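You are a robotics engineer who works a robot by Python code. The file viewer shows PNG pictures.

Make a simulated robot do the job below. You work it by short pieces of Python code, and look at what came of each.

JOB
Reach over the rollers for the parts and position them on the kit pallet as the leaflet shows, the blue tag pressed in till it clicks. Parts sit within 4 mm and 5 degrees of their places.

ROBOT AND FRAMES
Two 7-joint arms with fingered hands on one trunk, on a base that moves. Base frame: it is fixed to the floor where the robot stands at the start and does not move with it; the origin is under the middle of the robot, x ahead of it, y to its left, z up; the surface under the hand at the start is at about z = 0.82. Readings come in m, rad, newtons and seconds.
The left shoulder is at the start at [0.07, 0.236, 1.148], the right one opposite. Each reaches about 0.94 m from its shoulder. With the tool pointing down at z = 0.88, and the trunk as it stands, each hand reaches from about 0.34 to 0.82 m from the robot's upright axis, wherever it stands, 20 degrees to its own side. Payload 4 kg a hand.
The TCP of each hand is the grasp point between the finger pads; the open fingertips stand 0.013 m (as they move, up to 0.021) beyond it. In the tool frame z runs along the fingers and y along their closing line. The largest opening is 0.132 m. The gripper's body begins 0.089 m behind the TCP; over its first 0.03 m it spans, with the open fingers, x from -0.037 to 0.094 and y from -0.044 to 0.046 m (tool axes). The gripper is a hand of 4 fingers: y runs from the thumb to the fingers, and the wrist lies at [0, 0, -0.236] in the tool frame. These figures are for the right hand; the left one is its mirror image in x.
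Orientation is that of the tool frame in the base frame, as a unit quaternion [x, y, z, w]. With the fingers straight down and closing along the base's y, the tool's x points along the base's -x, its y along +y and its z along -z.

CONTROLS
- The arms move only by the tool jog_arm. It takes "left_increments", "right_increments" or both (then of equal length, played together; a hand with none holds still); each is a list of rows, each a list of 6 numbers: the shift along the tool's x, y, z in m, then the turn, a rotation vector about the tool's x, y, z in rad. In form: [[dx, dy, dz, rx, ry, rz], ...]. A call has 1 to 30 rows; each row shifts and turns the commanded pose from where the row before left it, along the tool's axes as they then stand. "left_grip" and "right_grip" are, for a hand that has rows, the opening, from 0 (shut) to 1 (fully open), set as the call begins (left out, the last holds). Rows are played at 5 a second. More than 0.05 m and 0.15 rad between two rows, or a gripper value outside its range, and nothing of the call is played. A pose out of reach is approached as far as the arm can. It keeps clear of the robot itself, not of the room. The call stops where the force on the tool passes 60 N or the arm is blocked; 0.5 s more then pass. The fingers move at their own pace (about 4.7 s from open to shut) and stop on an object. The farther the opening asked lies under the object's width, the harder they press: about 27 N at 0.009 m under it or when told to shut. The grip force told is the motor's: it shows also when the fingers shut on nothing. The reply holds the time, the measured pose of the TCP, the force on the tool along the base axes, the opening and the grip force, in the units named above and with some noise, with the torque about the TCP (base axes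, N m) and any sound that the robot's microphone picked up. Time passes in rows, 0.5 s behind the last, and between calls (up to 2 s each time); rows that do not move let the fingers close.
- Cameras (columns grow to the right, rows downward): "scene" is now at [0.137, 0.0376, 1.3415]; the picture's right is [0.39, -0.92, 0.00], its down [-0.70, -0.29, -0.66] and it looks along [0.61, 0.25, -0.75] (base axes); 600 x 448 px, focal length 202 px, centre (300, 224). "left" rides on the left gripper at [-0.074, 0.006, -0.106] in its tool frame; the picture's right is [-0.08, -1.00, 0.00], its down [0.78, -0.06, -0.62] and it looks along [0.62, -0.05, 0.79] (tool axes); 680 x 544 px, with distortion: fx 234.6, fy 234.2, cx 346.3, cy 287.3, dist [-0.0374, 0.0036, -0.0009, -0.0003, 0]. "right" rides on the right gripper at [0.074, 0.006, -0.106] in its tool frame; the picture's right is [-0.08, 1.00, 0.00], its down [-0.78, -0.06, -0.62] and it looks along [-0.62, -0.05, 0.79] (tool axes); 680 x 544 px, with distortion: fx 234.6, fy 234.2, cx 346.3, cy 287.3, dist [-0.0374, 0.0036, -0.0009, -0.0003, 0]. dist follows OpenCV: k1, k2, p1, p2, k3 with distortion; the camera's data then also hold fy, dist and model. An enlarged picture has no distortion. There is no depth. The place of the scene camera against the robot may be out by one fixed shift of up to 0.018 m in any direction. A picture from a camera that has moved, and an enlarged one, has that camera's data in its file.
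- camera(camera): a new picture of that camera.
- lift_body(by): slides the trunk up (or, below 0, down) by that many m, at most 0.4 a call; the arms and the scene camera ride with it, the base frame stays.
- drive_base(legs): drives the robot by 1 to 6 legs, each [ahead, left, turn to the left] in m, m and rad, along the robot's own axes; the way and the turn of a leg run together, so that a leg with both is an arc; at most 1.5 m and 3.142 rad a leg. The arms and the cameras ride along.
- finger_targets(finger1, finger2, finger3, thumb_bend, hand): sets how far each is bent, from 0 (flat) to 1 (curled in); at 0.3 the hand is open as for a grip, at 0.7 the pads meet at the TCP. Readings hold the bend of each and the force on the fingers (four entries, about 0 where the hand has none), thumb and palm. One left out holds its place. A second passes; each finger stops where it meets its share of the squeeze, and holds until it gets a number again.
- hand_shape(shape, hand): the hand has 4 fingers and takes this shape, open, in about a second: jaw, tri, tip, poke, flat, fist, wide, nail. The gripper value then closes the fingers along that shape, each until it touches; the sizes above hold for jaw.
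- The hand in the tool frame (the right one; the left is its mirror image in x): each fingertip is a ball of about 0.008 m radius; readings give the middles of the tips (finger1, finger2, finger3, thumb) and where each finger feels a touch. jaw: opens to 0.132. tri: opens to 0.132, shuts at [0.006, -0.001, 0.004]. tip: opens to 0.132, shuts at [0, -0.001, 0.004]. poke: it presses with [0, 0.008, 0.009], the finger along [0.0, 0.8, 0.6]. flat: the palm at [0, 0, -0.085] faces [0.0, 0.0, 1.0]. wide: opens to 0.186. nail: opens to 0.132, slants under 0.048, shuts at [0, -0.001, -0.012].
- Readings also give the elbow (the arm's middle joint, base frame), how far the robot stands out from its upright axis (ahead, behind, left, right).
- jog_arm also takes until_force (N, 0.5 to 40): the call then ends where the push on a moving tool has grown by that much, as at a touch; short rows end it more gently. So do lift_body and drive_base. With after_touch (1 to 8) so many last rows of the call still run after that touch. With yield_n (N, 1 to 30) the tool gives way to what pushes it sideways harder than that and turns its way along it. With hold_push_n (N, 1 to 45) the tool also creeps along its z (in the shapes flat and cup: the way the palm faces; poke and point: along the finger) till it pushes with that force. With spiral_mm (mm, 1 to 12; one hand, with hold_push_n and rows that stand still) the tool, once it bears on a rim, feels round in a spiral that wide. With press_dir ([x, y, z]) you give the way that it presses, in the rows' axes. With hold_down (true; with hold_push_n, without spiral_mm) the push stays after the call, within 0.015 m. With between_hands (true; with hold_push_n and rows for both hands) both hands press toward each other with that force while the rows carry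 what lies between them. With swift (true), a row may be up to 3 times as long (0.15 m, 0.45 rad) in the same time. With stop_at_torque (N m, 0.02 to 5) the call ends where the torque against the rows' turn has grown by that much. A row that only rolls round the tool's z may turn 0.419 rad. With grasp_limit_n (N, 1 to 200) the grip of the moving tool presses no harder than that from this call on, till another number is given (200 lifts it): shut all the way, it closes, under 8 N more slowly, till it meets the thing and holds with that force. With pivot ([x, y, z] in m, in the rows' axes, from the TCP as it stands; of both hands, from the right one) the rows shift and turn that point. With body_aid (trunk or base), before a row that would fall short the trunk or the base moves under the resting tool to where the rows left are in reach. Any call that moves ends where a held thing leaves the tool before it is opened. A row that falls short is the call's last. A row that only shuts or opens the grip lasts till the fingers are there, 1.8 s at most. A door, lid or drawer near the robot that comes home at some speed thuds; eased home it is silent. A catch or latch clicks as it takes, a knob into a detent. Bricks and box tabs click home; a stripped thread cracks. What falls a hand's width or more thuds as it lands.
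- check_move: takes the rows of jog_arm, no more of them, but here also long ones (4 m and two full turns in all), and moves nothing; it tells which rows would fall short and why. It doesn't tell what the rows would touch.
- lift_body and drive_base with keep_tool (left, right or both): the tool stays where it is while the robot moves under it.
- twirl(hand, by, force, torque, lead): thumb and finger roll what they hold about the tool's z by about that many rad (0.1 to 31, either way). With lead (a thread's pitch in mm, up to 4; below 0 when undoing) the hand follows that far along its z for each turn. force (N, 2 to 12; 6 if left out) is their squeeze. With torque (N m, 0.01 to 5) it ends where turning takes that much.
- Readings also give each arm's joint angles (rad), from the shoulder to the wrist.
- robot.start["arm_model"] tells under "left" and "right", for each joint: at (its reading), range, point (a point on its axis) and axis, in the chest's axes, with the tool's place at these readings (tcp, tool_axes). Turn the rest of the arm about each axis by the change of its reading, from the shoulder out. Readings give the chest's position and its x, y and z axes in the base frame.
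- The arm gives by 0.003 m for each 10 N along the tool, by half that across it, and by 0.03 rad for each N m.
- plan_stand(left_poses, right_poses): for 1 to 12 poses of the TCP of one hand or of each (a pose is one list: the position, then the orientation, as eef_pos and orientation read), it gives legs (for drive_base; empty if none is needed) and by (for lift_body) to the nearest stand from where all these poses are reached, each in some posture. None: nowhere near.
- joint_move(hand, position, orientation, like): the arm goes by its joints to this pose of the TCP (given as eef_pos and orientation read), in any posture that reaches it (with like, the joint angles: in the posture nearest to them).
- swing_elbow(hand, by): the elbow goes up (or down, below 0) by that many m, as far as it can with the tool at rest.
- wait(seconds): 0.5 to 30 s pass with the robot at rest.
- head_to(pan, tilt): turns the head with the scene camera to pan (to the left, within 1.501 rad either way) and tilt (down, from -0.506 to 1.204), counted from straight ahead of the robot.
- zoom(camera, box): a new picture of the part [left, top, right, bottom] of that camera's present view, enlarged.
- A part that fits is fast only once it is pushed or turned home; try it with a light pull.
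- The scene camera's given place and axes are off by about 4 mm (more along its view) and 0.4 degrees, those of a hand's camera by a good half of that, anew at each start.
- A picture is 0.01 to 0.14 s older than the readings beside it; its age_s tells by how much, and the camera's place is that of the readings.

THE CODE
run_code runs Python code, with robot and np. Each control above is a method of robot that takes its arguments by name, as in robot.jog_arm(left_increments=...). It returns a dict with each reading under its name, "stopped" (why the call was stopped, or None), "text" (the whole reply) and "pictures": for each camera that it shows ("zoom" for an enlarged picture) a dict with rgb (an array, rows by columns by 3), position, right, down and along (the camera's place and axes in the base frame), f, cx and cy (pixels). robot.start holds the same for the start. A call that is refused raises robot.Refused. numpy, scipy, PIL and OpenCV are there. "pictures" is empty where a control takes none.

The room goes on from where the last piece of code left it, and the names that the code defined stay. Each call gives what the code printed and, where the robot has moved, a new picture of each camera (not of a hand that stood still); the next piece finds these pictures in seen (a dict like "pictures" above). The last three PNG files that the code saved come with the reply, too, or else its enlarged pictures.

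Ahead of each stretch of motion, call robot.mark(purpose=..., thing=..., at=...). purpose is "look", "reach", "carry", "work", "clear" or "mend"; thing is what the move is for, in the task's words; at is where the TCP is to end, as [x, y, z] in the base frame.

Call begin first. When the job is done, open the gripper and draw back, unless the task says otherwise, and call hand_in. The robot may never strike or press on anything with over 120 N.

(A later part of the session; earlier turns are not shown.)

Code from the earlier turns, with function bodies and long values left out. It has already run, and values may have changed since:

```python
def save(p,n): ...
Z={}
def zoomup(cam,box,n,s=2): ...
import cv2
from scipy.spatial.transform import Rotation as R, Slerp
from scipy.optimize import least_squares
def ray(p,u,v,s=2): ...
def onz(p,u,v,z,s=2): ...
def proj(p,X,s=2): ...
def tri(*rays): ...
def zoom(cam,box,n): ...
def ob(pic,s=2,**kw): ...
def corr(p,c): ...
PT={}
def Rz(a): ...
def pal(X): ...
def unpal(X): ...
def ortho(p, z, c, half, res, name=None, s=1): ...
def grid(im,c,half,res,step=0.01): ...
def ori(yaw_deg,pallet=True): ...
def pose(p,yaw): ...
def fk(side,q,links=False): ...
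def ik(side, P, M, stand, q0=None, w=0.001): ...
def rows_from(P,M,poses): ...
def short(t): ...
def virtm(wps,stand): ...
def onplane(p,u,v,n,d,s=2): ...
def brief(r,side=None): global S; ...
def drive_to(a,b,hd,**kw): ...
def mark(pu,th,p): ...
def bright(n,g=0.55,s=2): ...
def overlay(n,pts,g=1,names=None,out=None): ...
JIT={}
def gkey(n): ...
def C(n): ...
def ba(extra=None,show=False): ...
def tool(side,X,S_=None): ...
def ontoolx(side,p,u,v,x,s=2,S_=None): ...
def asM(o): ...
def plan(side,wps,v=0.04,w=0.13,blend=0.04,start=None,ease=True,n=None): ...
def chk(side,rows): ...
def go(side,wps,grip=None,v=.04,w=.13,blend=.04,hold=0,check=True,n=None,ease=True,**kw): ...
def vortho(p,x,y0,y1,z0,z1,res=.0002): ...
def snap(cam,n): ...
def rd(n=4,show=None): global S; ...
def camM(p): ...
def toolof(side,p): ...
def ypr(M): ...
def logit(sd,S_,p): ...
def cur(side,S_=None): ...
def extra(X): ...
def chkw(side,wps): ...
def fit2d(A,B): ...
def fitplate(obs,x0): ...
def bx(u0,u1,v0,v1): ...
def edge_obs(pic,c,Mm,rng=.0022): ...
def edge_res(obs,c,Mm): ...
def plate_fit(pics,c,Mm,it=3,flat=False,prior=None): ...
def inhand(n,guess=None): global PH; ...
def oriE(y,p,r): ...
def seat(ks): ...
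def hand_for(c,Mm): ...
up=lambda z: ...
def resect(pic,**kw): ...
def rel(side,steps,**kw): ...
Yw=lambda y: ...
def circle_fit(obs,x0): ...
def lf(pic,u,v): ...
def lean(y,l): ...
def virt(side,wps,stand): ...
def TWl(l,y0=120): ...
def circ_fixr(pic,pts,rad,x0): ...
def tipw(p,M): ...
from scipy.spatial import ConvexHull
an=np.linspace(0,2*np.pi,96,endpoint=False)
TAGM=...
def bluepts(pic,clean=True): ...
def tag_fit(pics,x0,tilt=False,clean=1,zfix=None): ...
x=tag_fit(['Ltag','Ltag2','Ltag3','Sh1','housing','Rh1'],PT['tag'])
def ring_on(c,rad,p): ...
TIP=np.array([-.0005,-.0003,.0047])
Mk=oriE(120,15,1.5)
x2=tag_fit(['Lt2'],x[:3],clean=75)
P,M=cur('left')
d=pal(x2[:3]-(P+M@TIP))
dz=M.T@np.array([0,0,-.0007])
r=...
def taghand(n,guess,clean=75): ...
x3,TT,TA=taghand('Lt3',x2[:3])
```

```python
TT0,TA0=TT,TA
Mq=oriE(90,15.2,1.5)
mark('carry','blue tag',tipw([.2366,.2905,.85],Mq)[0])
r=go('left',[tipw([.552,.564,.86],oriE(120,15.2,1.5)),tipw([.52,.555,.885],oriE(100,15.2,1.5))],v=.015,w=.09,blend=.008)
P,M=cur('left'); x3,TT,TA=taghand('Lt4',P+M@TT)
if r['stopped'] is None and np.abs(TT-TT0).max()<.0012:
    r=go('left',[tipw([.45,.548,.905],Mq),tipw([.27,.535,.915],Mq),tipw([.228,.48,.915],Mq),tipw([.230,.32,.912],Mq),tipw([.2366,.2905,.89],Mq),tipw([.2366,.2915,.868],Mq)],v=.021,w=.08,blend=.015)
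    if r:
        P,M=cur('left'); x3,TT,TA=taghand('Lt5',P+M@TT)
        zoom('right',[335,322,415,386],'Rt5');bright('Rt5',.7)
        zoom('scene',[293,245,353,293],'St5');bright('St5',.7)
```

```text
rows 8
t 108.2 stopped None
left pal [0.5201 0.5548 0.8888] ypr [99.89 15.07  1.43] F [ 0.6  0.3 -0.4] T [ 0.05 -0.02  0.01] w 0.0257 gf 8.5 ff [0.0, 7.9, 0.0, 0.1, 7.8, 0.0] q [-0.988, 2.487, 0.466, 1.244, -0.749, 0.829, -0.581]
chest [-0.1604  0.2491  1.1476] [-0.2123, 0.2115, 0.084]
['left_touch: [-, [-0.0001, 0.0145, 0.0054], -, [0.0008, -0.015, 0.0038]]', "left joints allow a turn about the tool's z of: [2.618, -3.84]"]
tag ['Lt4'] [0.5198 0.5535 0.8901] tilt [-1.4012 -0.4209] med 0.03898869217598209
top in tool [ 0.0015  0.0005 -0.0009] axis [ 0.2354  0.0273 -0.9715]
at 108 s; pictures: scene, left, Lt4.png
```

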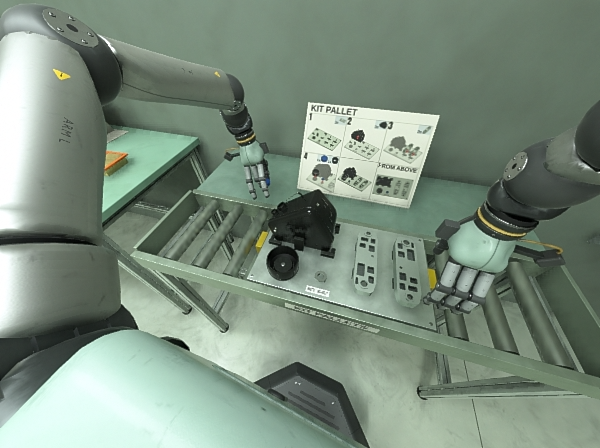

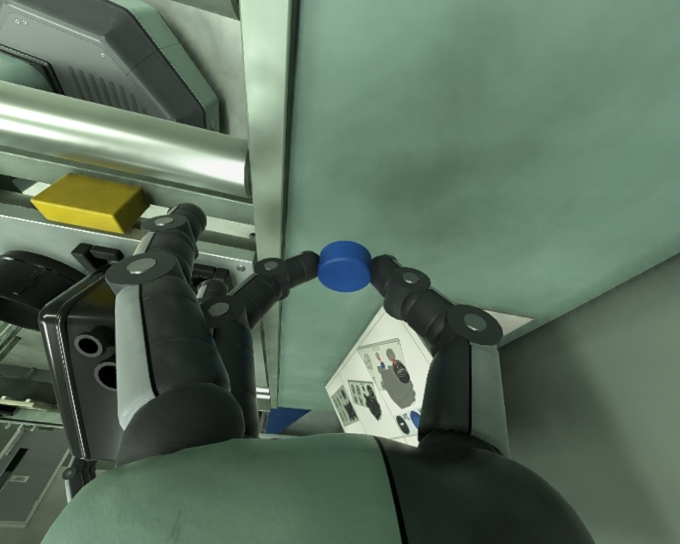

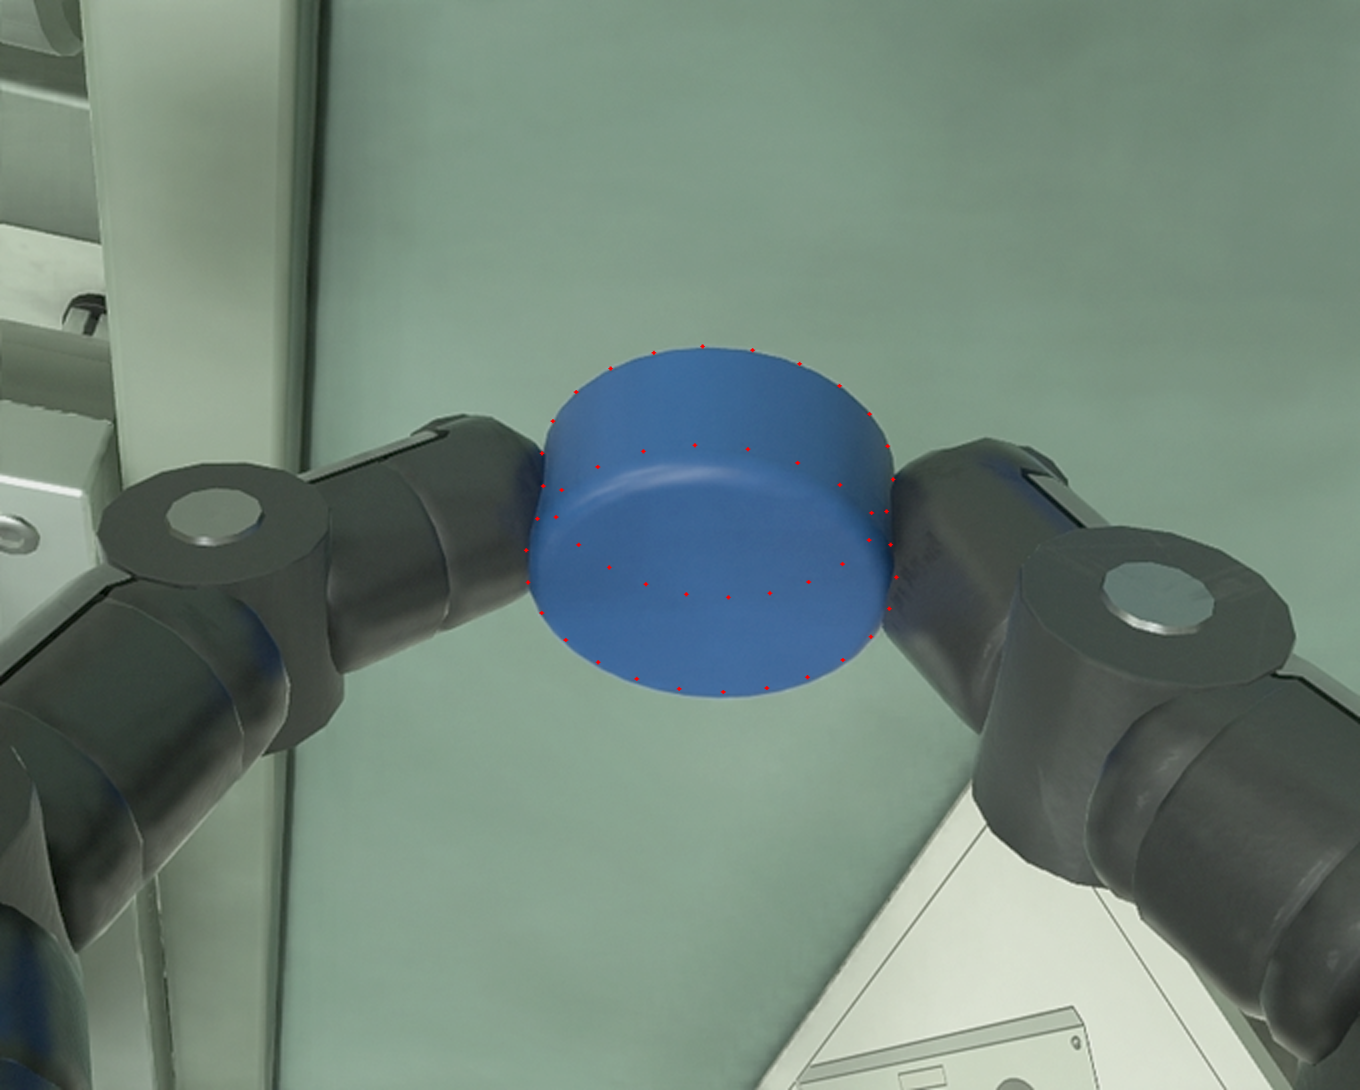

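```python
W=[tipw([.45,.548,.905],Mq),tipw([.27,.535,.915],Mq),tipw([.228,.48,.915],Mq),tipw([.230,.32,.912],Mq),tipw([.2366,.2905,.89],Mq),tipw([.2372,.2915,.868],Mq)]
print(len(plan('left',W,.022,.08,.015)))
r=go('left',W,v=.022,w=.08,blend=.015)
if r:
    P,M=cur('left'); x3,TT,TA=taghand('Lt5',P+M@TT)
    zoom('right',[335,322,415,386],'Rt5');bright('Rt5',.7)
    zoom('scene',[293,245,353,293],'St5');bright('St5',.7)
```

```text
27
rows 27
t 114.6 stopped None
left pal [0.2369 0.2926 0.8741] ypr [89.97 15.12  1.82] F [-0.4  0.1  0.1] T [-0.02  0.05  0.  ] w 0.0257 gf 8.5 ff [0.1, 7.9, 0.0, 0.0, 7.8, 0.0] q [-0.885, 2.546, 0.845, 2.33, -0.712, 0.197, 0.19]
chest [-0.1616  0.2487  1.1484] [-0.2123, 0.2115, 0.084]
['left_touch: [-, [0.0, 0.0143, 0.0055], -, [0.0009, -0.0154, 0.0044]]', "left joints allow a turn about the tool's z of: [3.142, -2.793]"]
tag ['Lt5'] [0.2362 0.2909 0.875 ] tilt [-1.6218 -1.2044] med 0.04838406499651602
top in tool [ 0.0019  0.0007 -0.0004] axis [ 0.2333  0.0518 -0.971 ]
at 115 s; pictures: scene, left, Lt5.png, Rt5.png, St5.png
```

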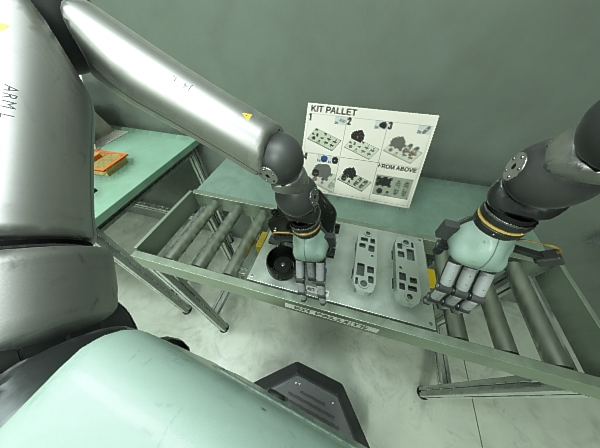

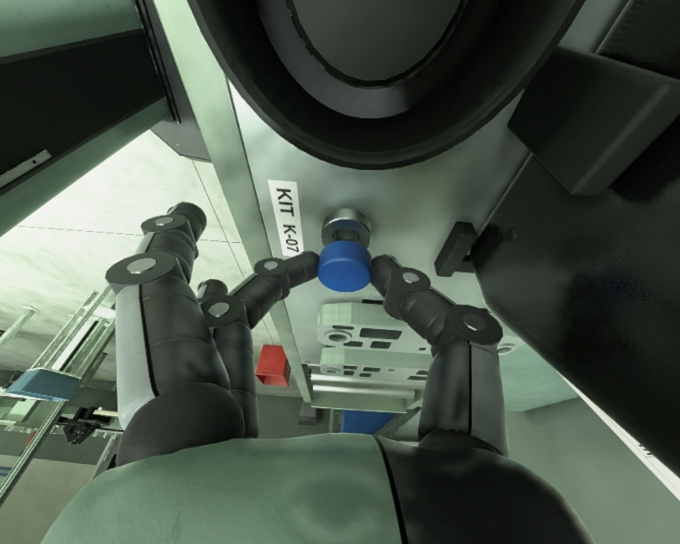

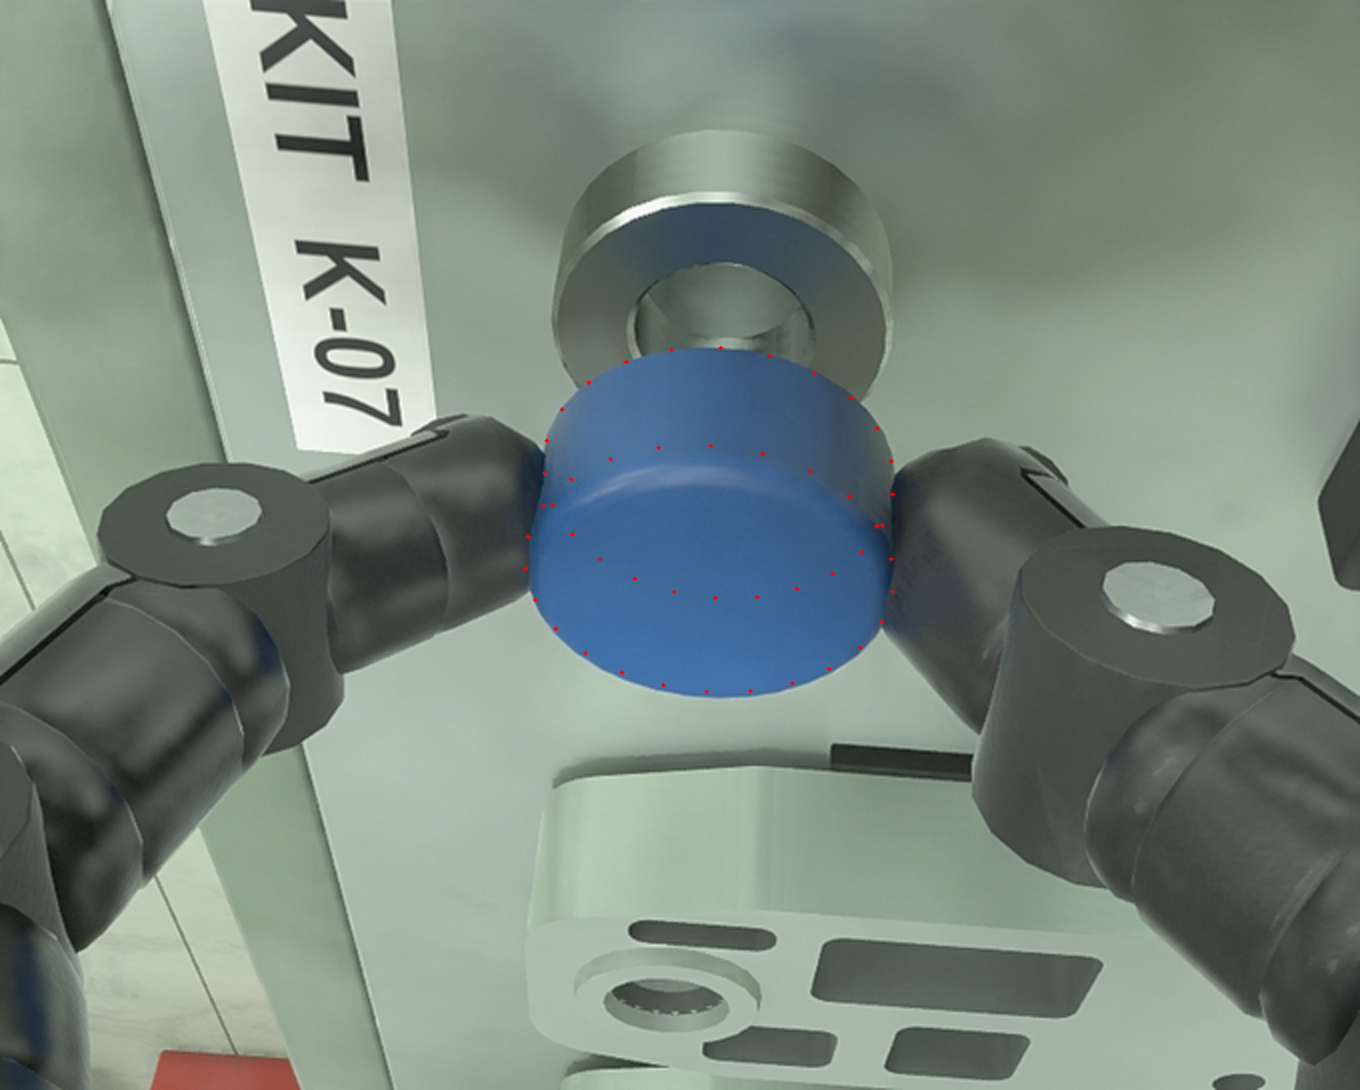

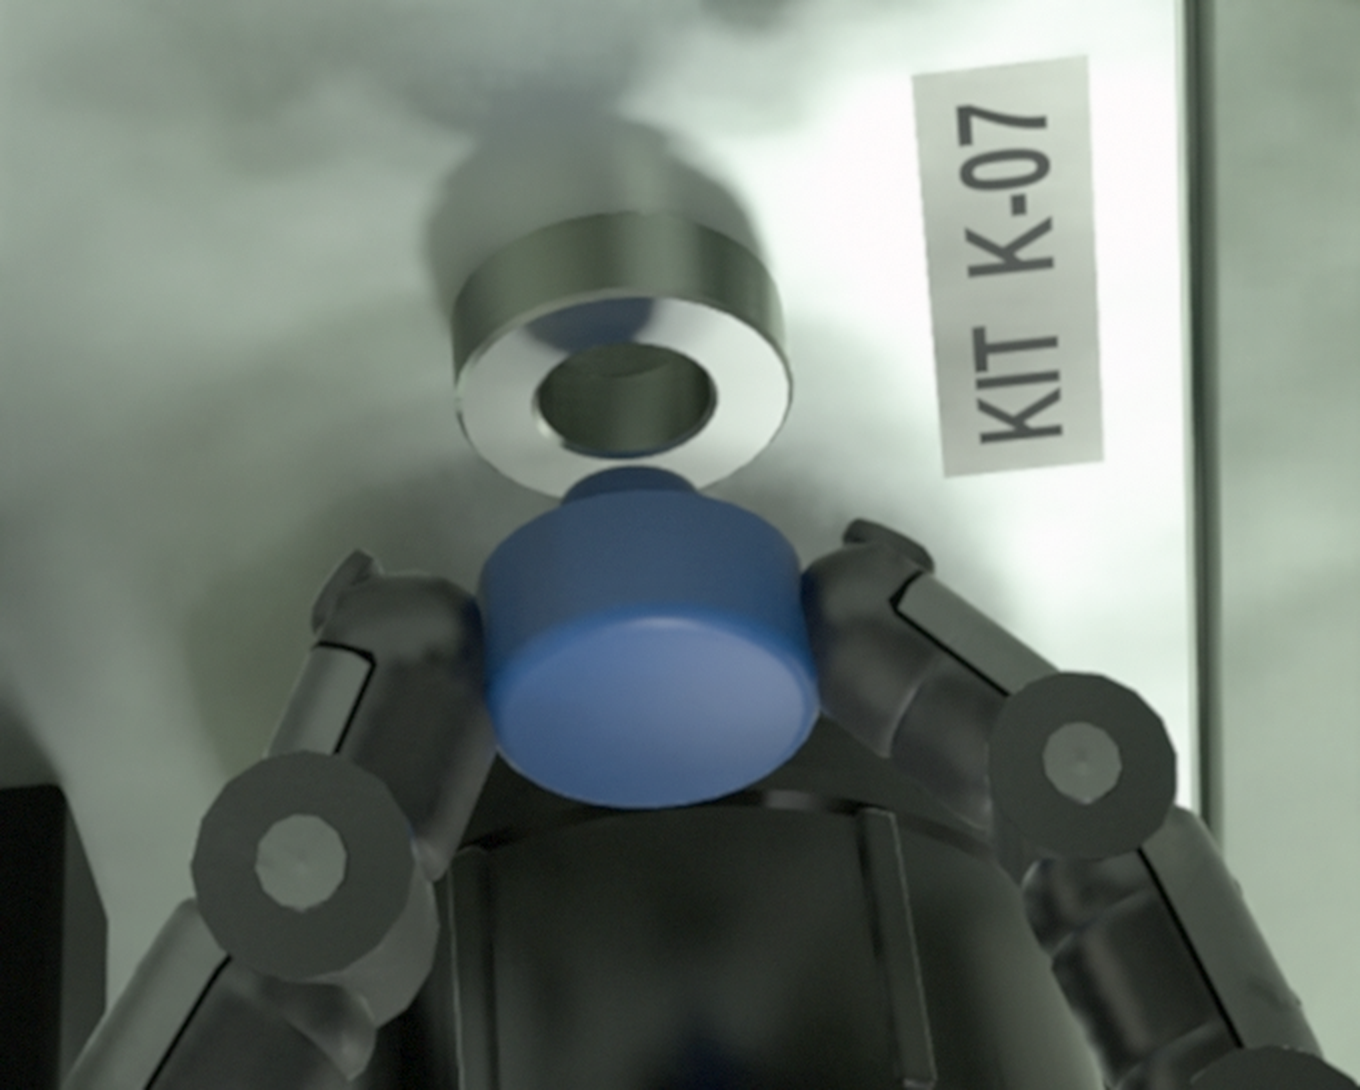

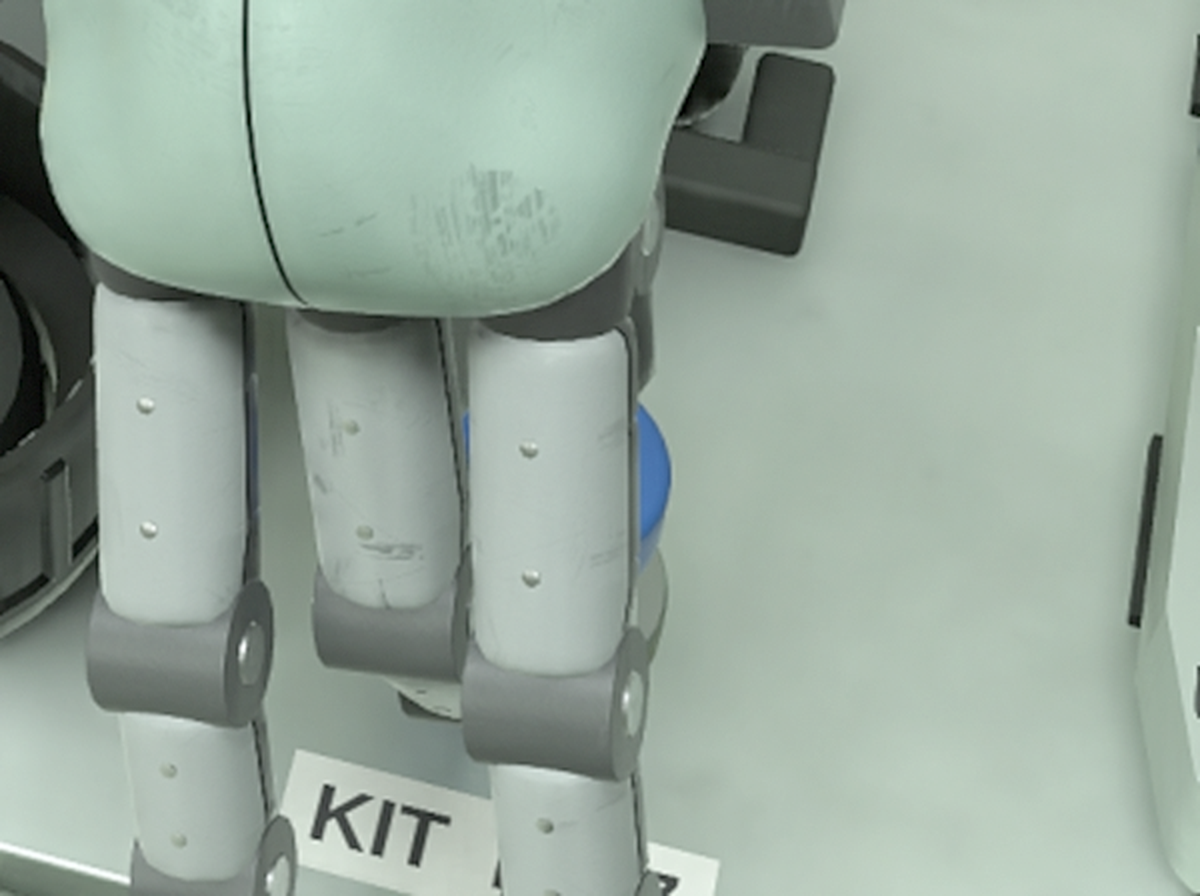

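```python
def circ_z(pic,pts,z):
    X=np.array([onz(C(pic),u,v,z) for u,v in pts])
    s=least_squares(lambda x:(np.hypot(*(X[:,:2]-x[:2]).T)-x[2])*1000,np.r_[X[:,:2].mean(0),.01]); print(pic,pal([s.x[0],s.x[1],z]),s.x[2],np.round(s.fun,2)); return np.r_[s.x[:2],z]
def shiftcam(pic,d):
    g=gkey(pic); JIT[g]=JIT.get(g,np.zeros(6))+np.r_[d@camM(Z[pic]),0,0,0]
zs=PT['sock'][2]
sl=circ_z('Lt5',[(627,332),(650,286),(690,266),(722,262),(770,274),(800,297),(816,338),(630,352)],zs)
sr=circ_z('Rt5',[(533,403),(560,362),(625,343),(690,358),(718,396),(690,440),(625,459),(563,447)],zs)
shiftcam('Lt5',PT['sock']-sl); shiftcam('Rt5',PT['sock']-sr)
_bp=bluepts; MAN={'Rt5':np.array([(478,592),(497,548),(540,514),(740,510),(783,541),(802,580),(820,700),(800,746),(745,788),(650,809),(570,797),(510,760),(488,715)])/2}
def bluepts(pic,clean=True): return np.repeat(MAN[pic],12,0) if pic in MAN else _bp(pic,clean)
xa=tag_fit(['Lt5','Rt5'],x3[:3],tilt=True,clean=75); xb_=tag_fit(['Lt5','Rt5'],x3[:3],clean=75)
Rt=R.from_rotvec(unpal([xa[3],xa[4],0]))
print('stem end',pal(xa[:3]+Rt.apply([0,0,-.021])-PT['sock'])*1000, 'upright',pal(xb_[:3]-up(.021)-PT['sock'])*1000)
overlay('Rt5',list(xa[:3]+Rt.apply(np.vstack([TAGM[-192::4],np.c_[.007*np.cos(an),.007*np.sin(an),np.full(96,-.021)][::4]]))),.7)
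```

```text
Lt5 [0.2359 0.2893 0.8428] 0.008871698610449707 [-0.01 -0.06 -0.04  0.06  0.03 -0.   -0.03  0.05]
Rt5 [0.2367 0.2939 0.8428] 0.008755253266035132 [-0.03  0.09  0.   -0.12  0.06  0.06 -0.05 -0.01]
tag ['Lt5', 'Rt5'] [0.2372 0.2923 0.8756] tilt [ 0.6611 -0.0093] med 0.11299025843455313
tag ['Lt5', 'Rt5'] [0.2372 0.2925 0.8756] tilt [ 0. -0.] med 0.11196329649170783
stem end [ 0.5921  2.0814 11.7582] upright [ 0.5899  1.9809 11.7407]
at 115 s; pictures: Rt5.png
```

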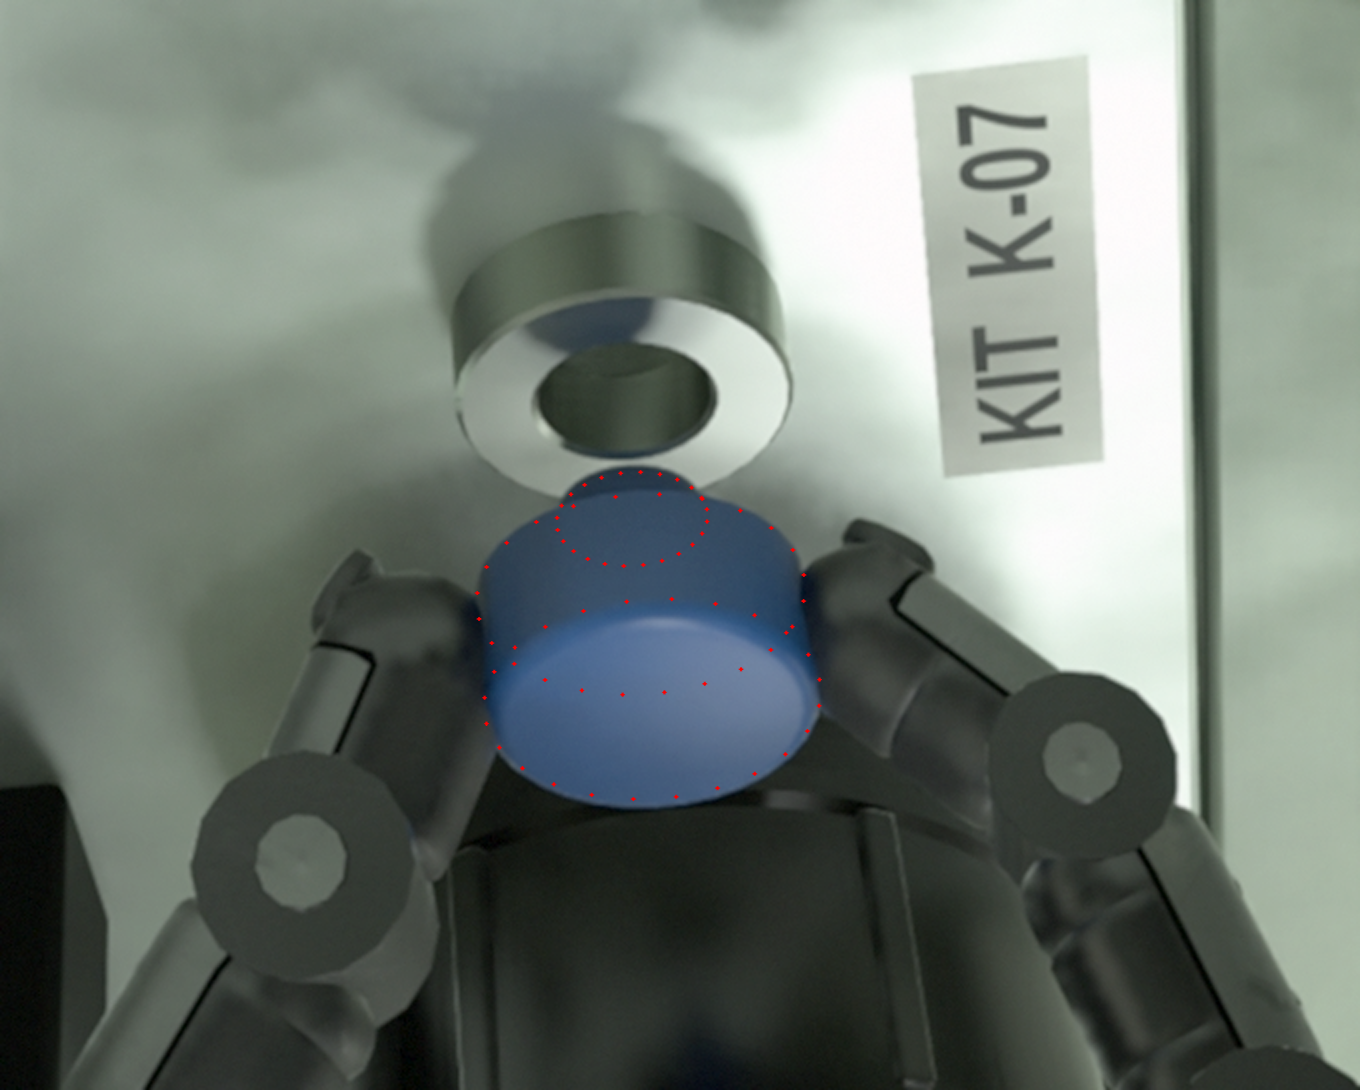

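```python
r=rel('left',[[-.0006,-.002,-.005],[-.0006,-.002,-.024]],v=.002,blend=.0005,ease=False,until_force=4)
def tagviews(k):
    global x3,TT,TA
    P,M=cur('left'); zoom('left',[250,190,430,350],'Lt%d'%k);bright('Lt%d'%k,.7)
    zoom('right',[335,322,415,386],'Rt%d'%k);bright('Rt%d'%k,.7)
tagviews(6)
```

```text
rows 13
t 117.8 stopped stopped in row 13 (left hand): the force on the tool changed by as much as was asked; the commanded pose now lies on the row's line, as far along as the tool got
left pal [0.2372 0.2908 0.8544] ypr [90.02 15.08  1.91] F [ 0.3 -0.5 -0.8] T [-0.   -0.02  0.02] w 0.0258 gf 9.2 ff [0.0, 8.2, 0.0, 0.0, 8.3, 0.1] q [-0.939, 2.56, 0.836, 2.32, -0.703, 0.147, 0.178]
chest [-0.16    0.2478  1.147 ] [-0.2123, 0.2115, 0.084]
['left_touch: [-, [-0.0006, 0.0136, 0.0048], -, [0.001, -0.0148, 0.0034]]', "left joints allow a turn about the tool's z of: [3.142, -2.793]", 'heard: snap', "stopped in row 13 (left hand): the force on the tool changed by as much as was asked; the commanded pose now lies on the row's line, as far along as the tool got"]
at 118 s; pictures: scene, left, Lt6.png, Rt6.png
```

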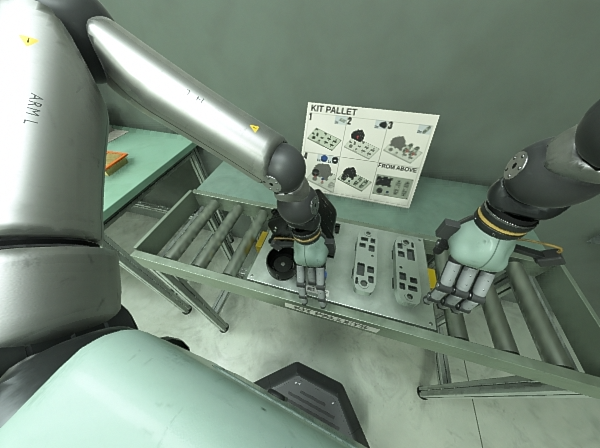

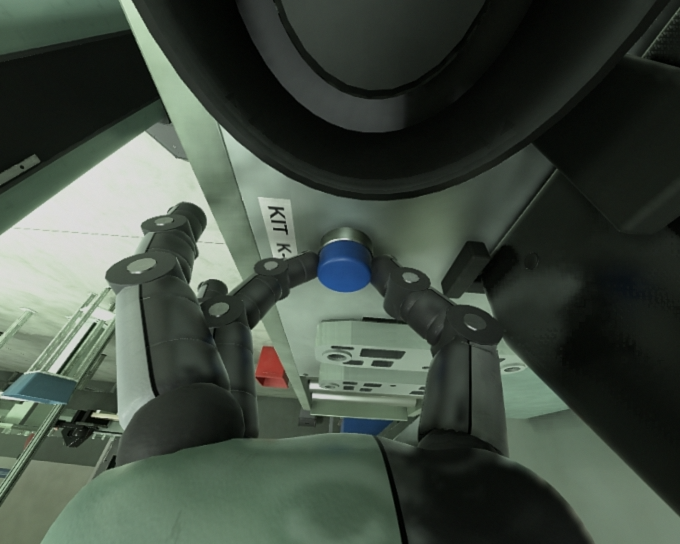

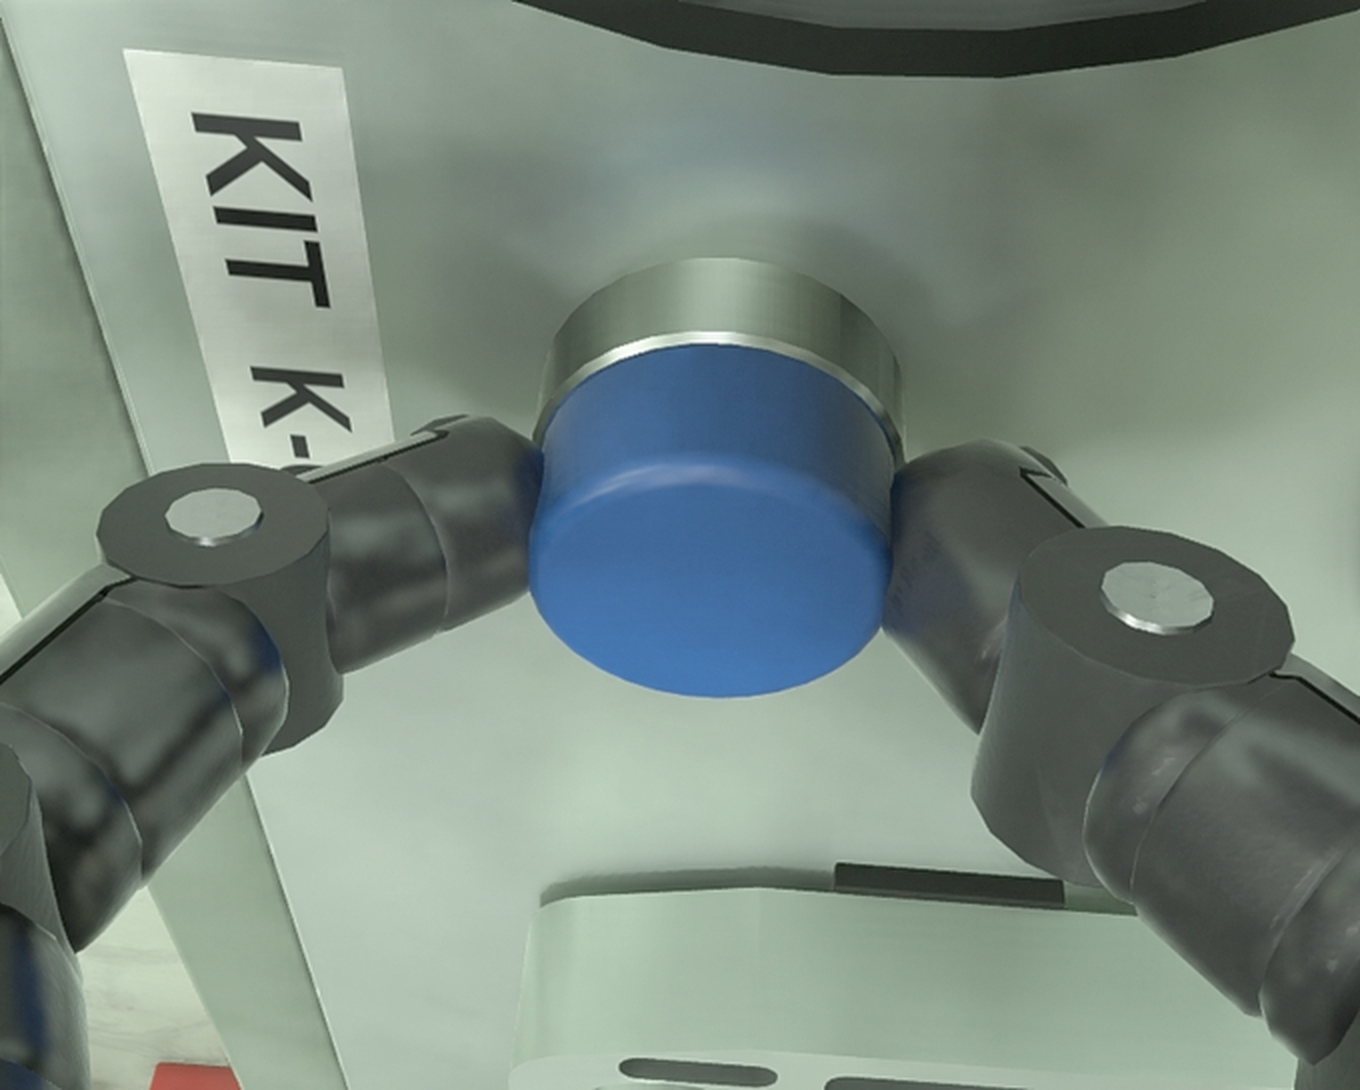

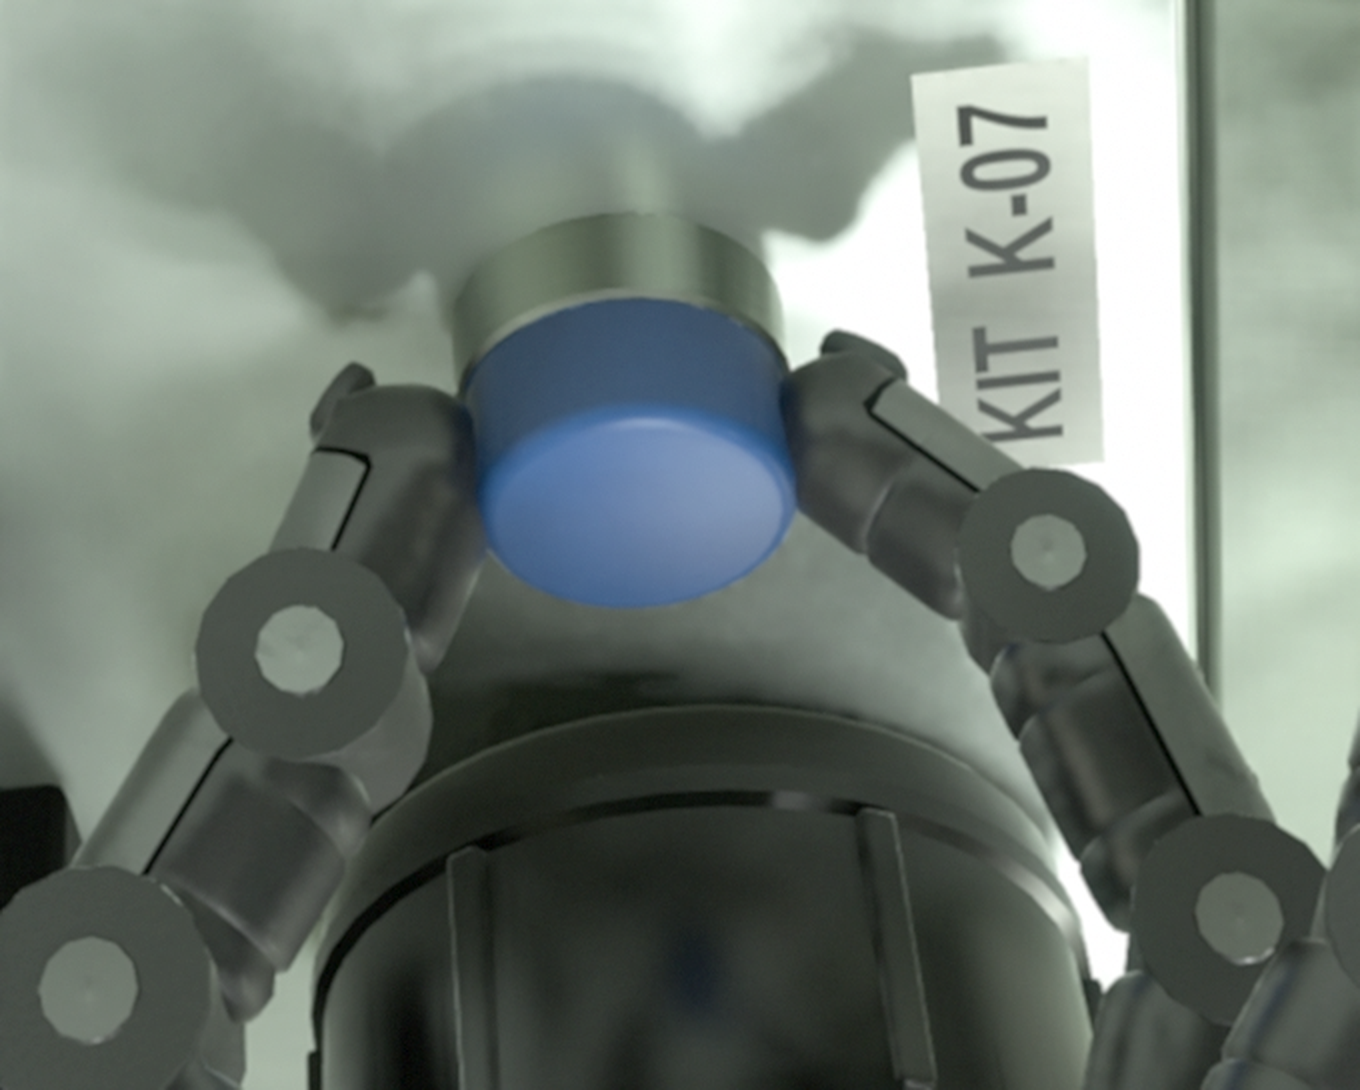

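```python
P,M=cur('left')
mark('work','blue tag',pal(P))
dz=M.T@np.array([0,0,.0003])
r=robot.jog_arm(left_increments=[[float(dz[0]),float(dz[1]),float(dz[2]),0,0,0]]*4+[[0.]*6]*3,until_force=3); brief(r,'left')
tagviews(7)
```

```text
t 119.3 stopped None
left pal [0.2372 0.2907 0.8548] ypr [90.03 15.08  1.93] F [-0.   1.4 -2.4] T [0.04 0.   0.  ] w 0.0257 gf 8.8 ff [0.0, 8.0, 0.0, 0.0, 7.8, 0.0] q [-0.937, 2.56, 0.838, 2.32, -0.703, 0.147, 0.178]
chest [-0.1598  0.248   1.147 ] [-0.2123, 0.2115, 0.084]
['left_touch: [-, [0.0001, 0.0142, 0.0054], -, [0.001, -0.0146, 0.0037]]', "left joints allow a turn about the tool's z of: [3.142, -2.793]"]
at 119 s; pictures: scene, Lt7.png, Rt7.png
```

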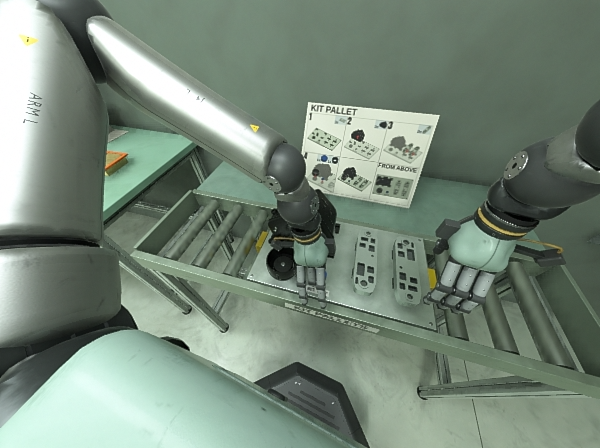

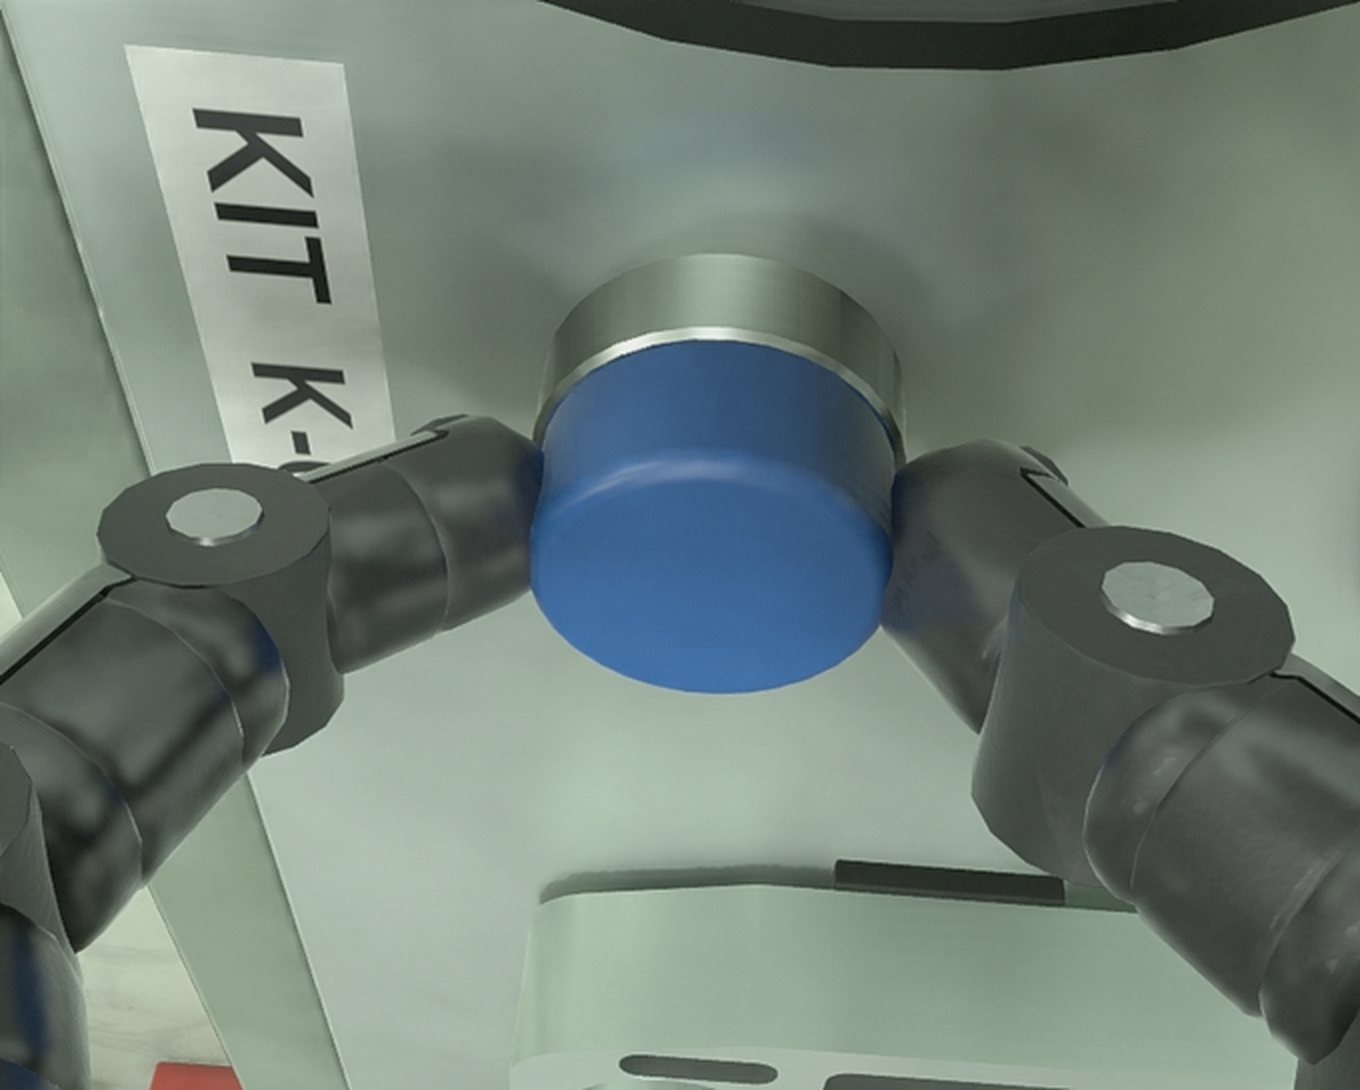

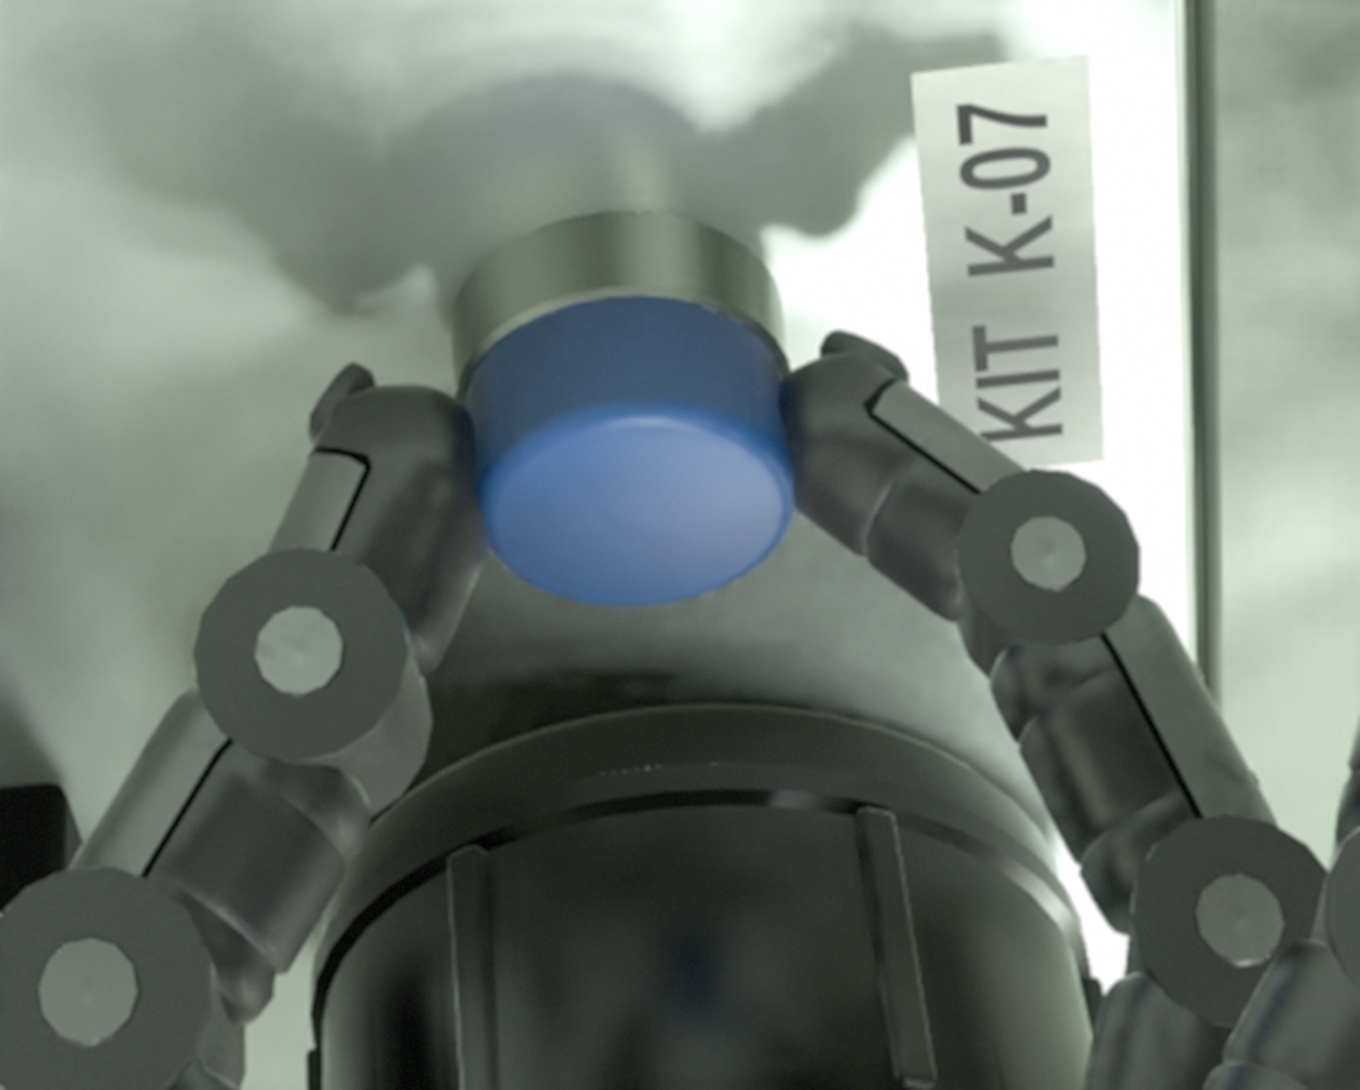

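```python
mark('clear','blue tag',[.23,.58,1.03])
r=robot.jog_arm(left_increments=[[float(-3*dz[0]),float(-3*dz[1]),float(-3*dz[2]),0,0,0]]+[[0.]*6]*3,left_grip=.05/.132); brief(r,'left')
if r['left_gripper_width']>.044:
    r=go('left',[([.235,.294,.92],Mq),([.23,.45,.98],oriE(90,9,0)),([.23,.58,1.03],90)],v=.035,blend=.015)
zoom('scene',[240,185,450,340],'Send');bright('Send',.6)
```

```text
t 121.3 stopped None
left pal [0.2371 0.2909 0.8544] ypr [90.02 15.09  1.92] F [-0.2  0.1  0.8] T [-0.03  0.02 -0.03] w 0.0496 gf 0.1 ff [0.0, 0.0, 0.0, 0.0, 0.0, 0.0] q [-0.937, 2.56, 0.836, 2.32, -0.703, 0.145, 0.178]
chest [-0.16    0.2478  1.147 ] [-0.2123, 0.2115, 0.084]
["left joints allow a turn about the tool's z of: [3.142, -2.793]"]
rows 13
t 124.5 stopped None
left pal [0.2298 0.5806 1.0304] ypr [90.04 -0.04 -0.37] F [ 0.6 -0.2 -0.1] T [0.01 0.02 0.02] w 0.0499 gf 0.0 ff [0.0, 0.1, 0.1, 0.1, 0.0, 0.1] q [0.11, 2.262, 0.188, 2.304, -1.251, 0.684, -0.569]
chest [-0.1613  0.2488  1.1483] [-0.2123, 0.2115, 0.084]
["left joints allow a turn about the tool's z of: [2.443, -3.491]"]
at 125 s; pictures: scene, left, Send.png
```

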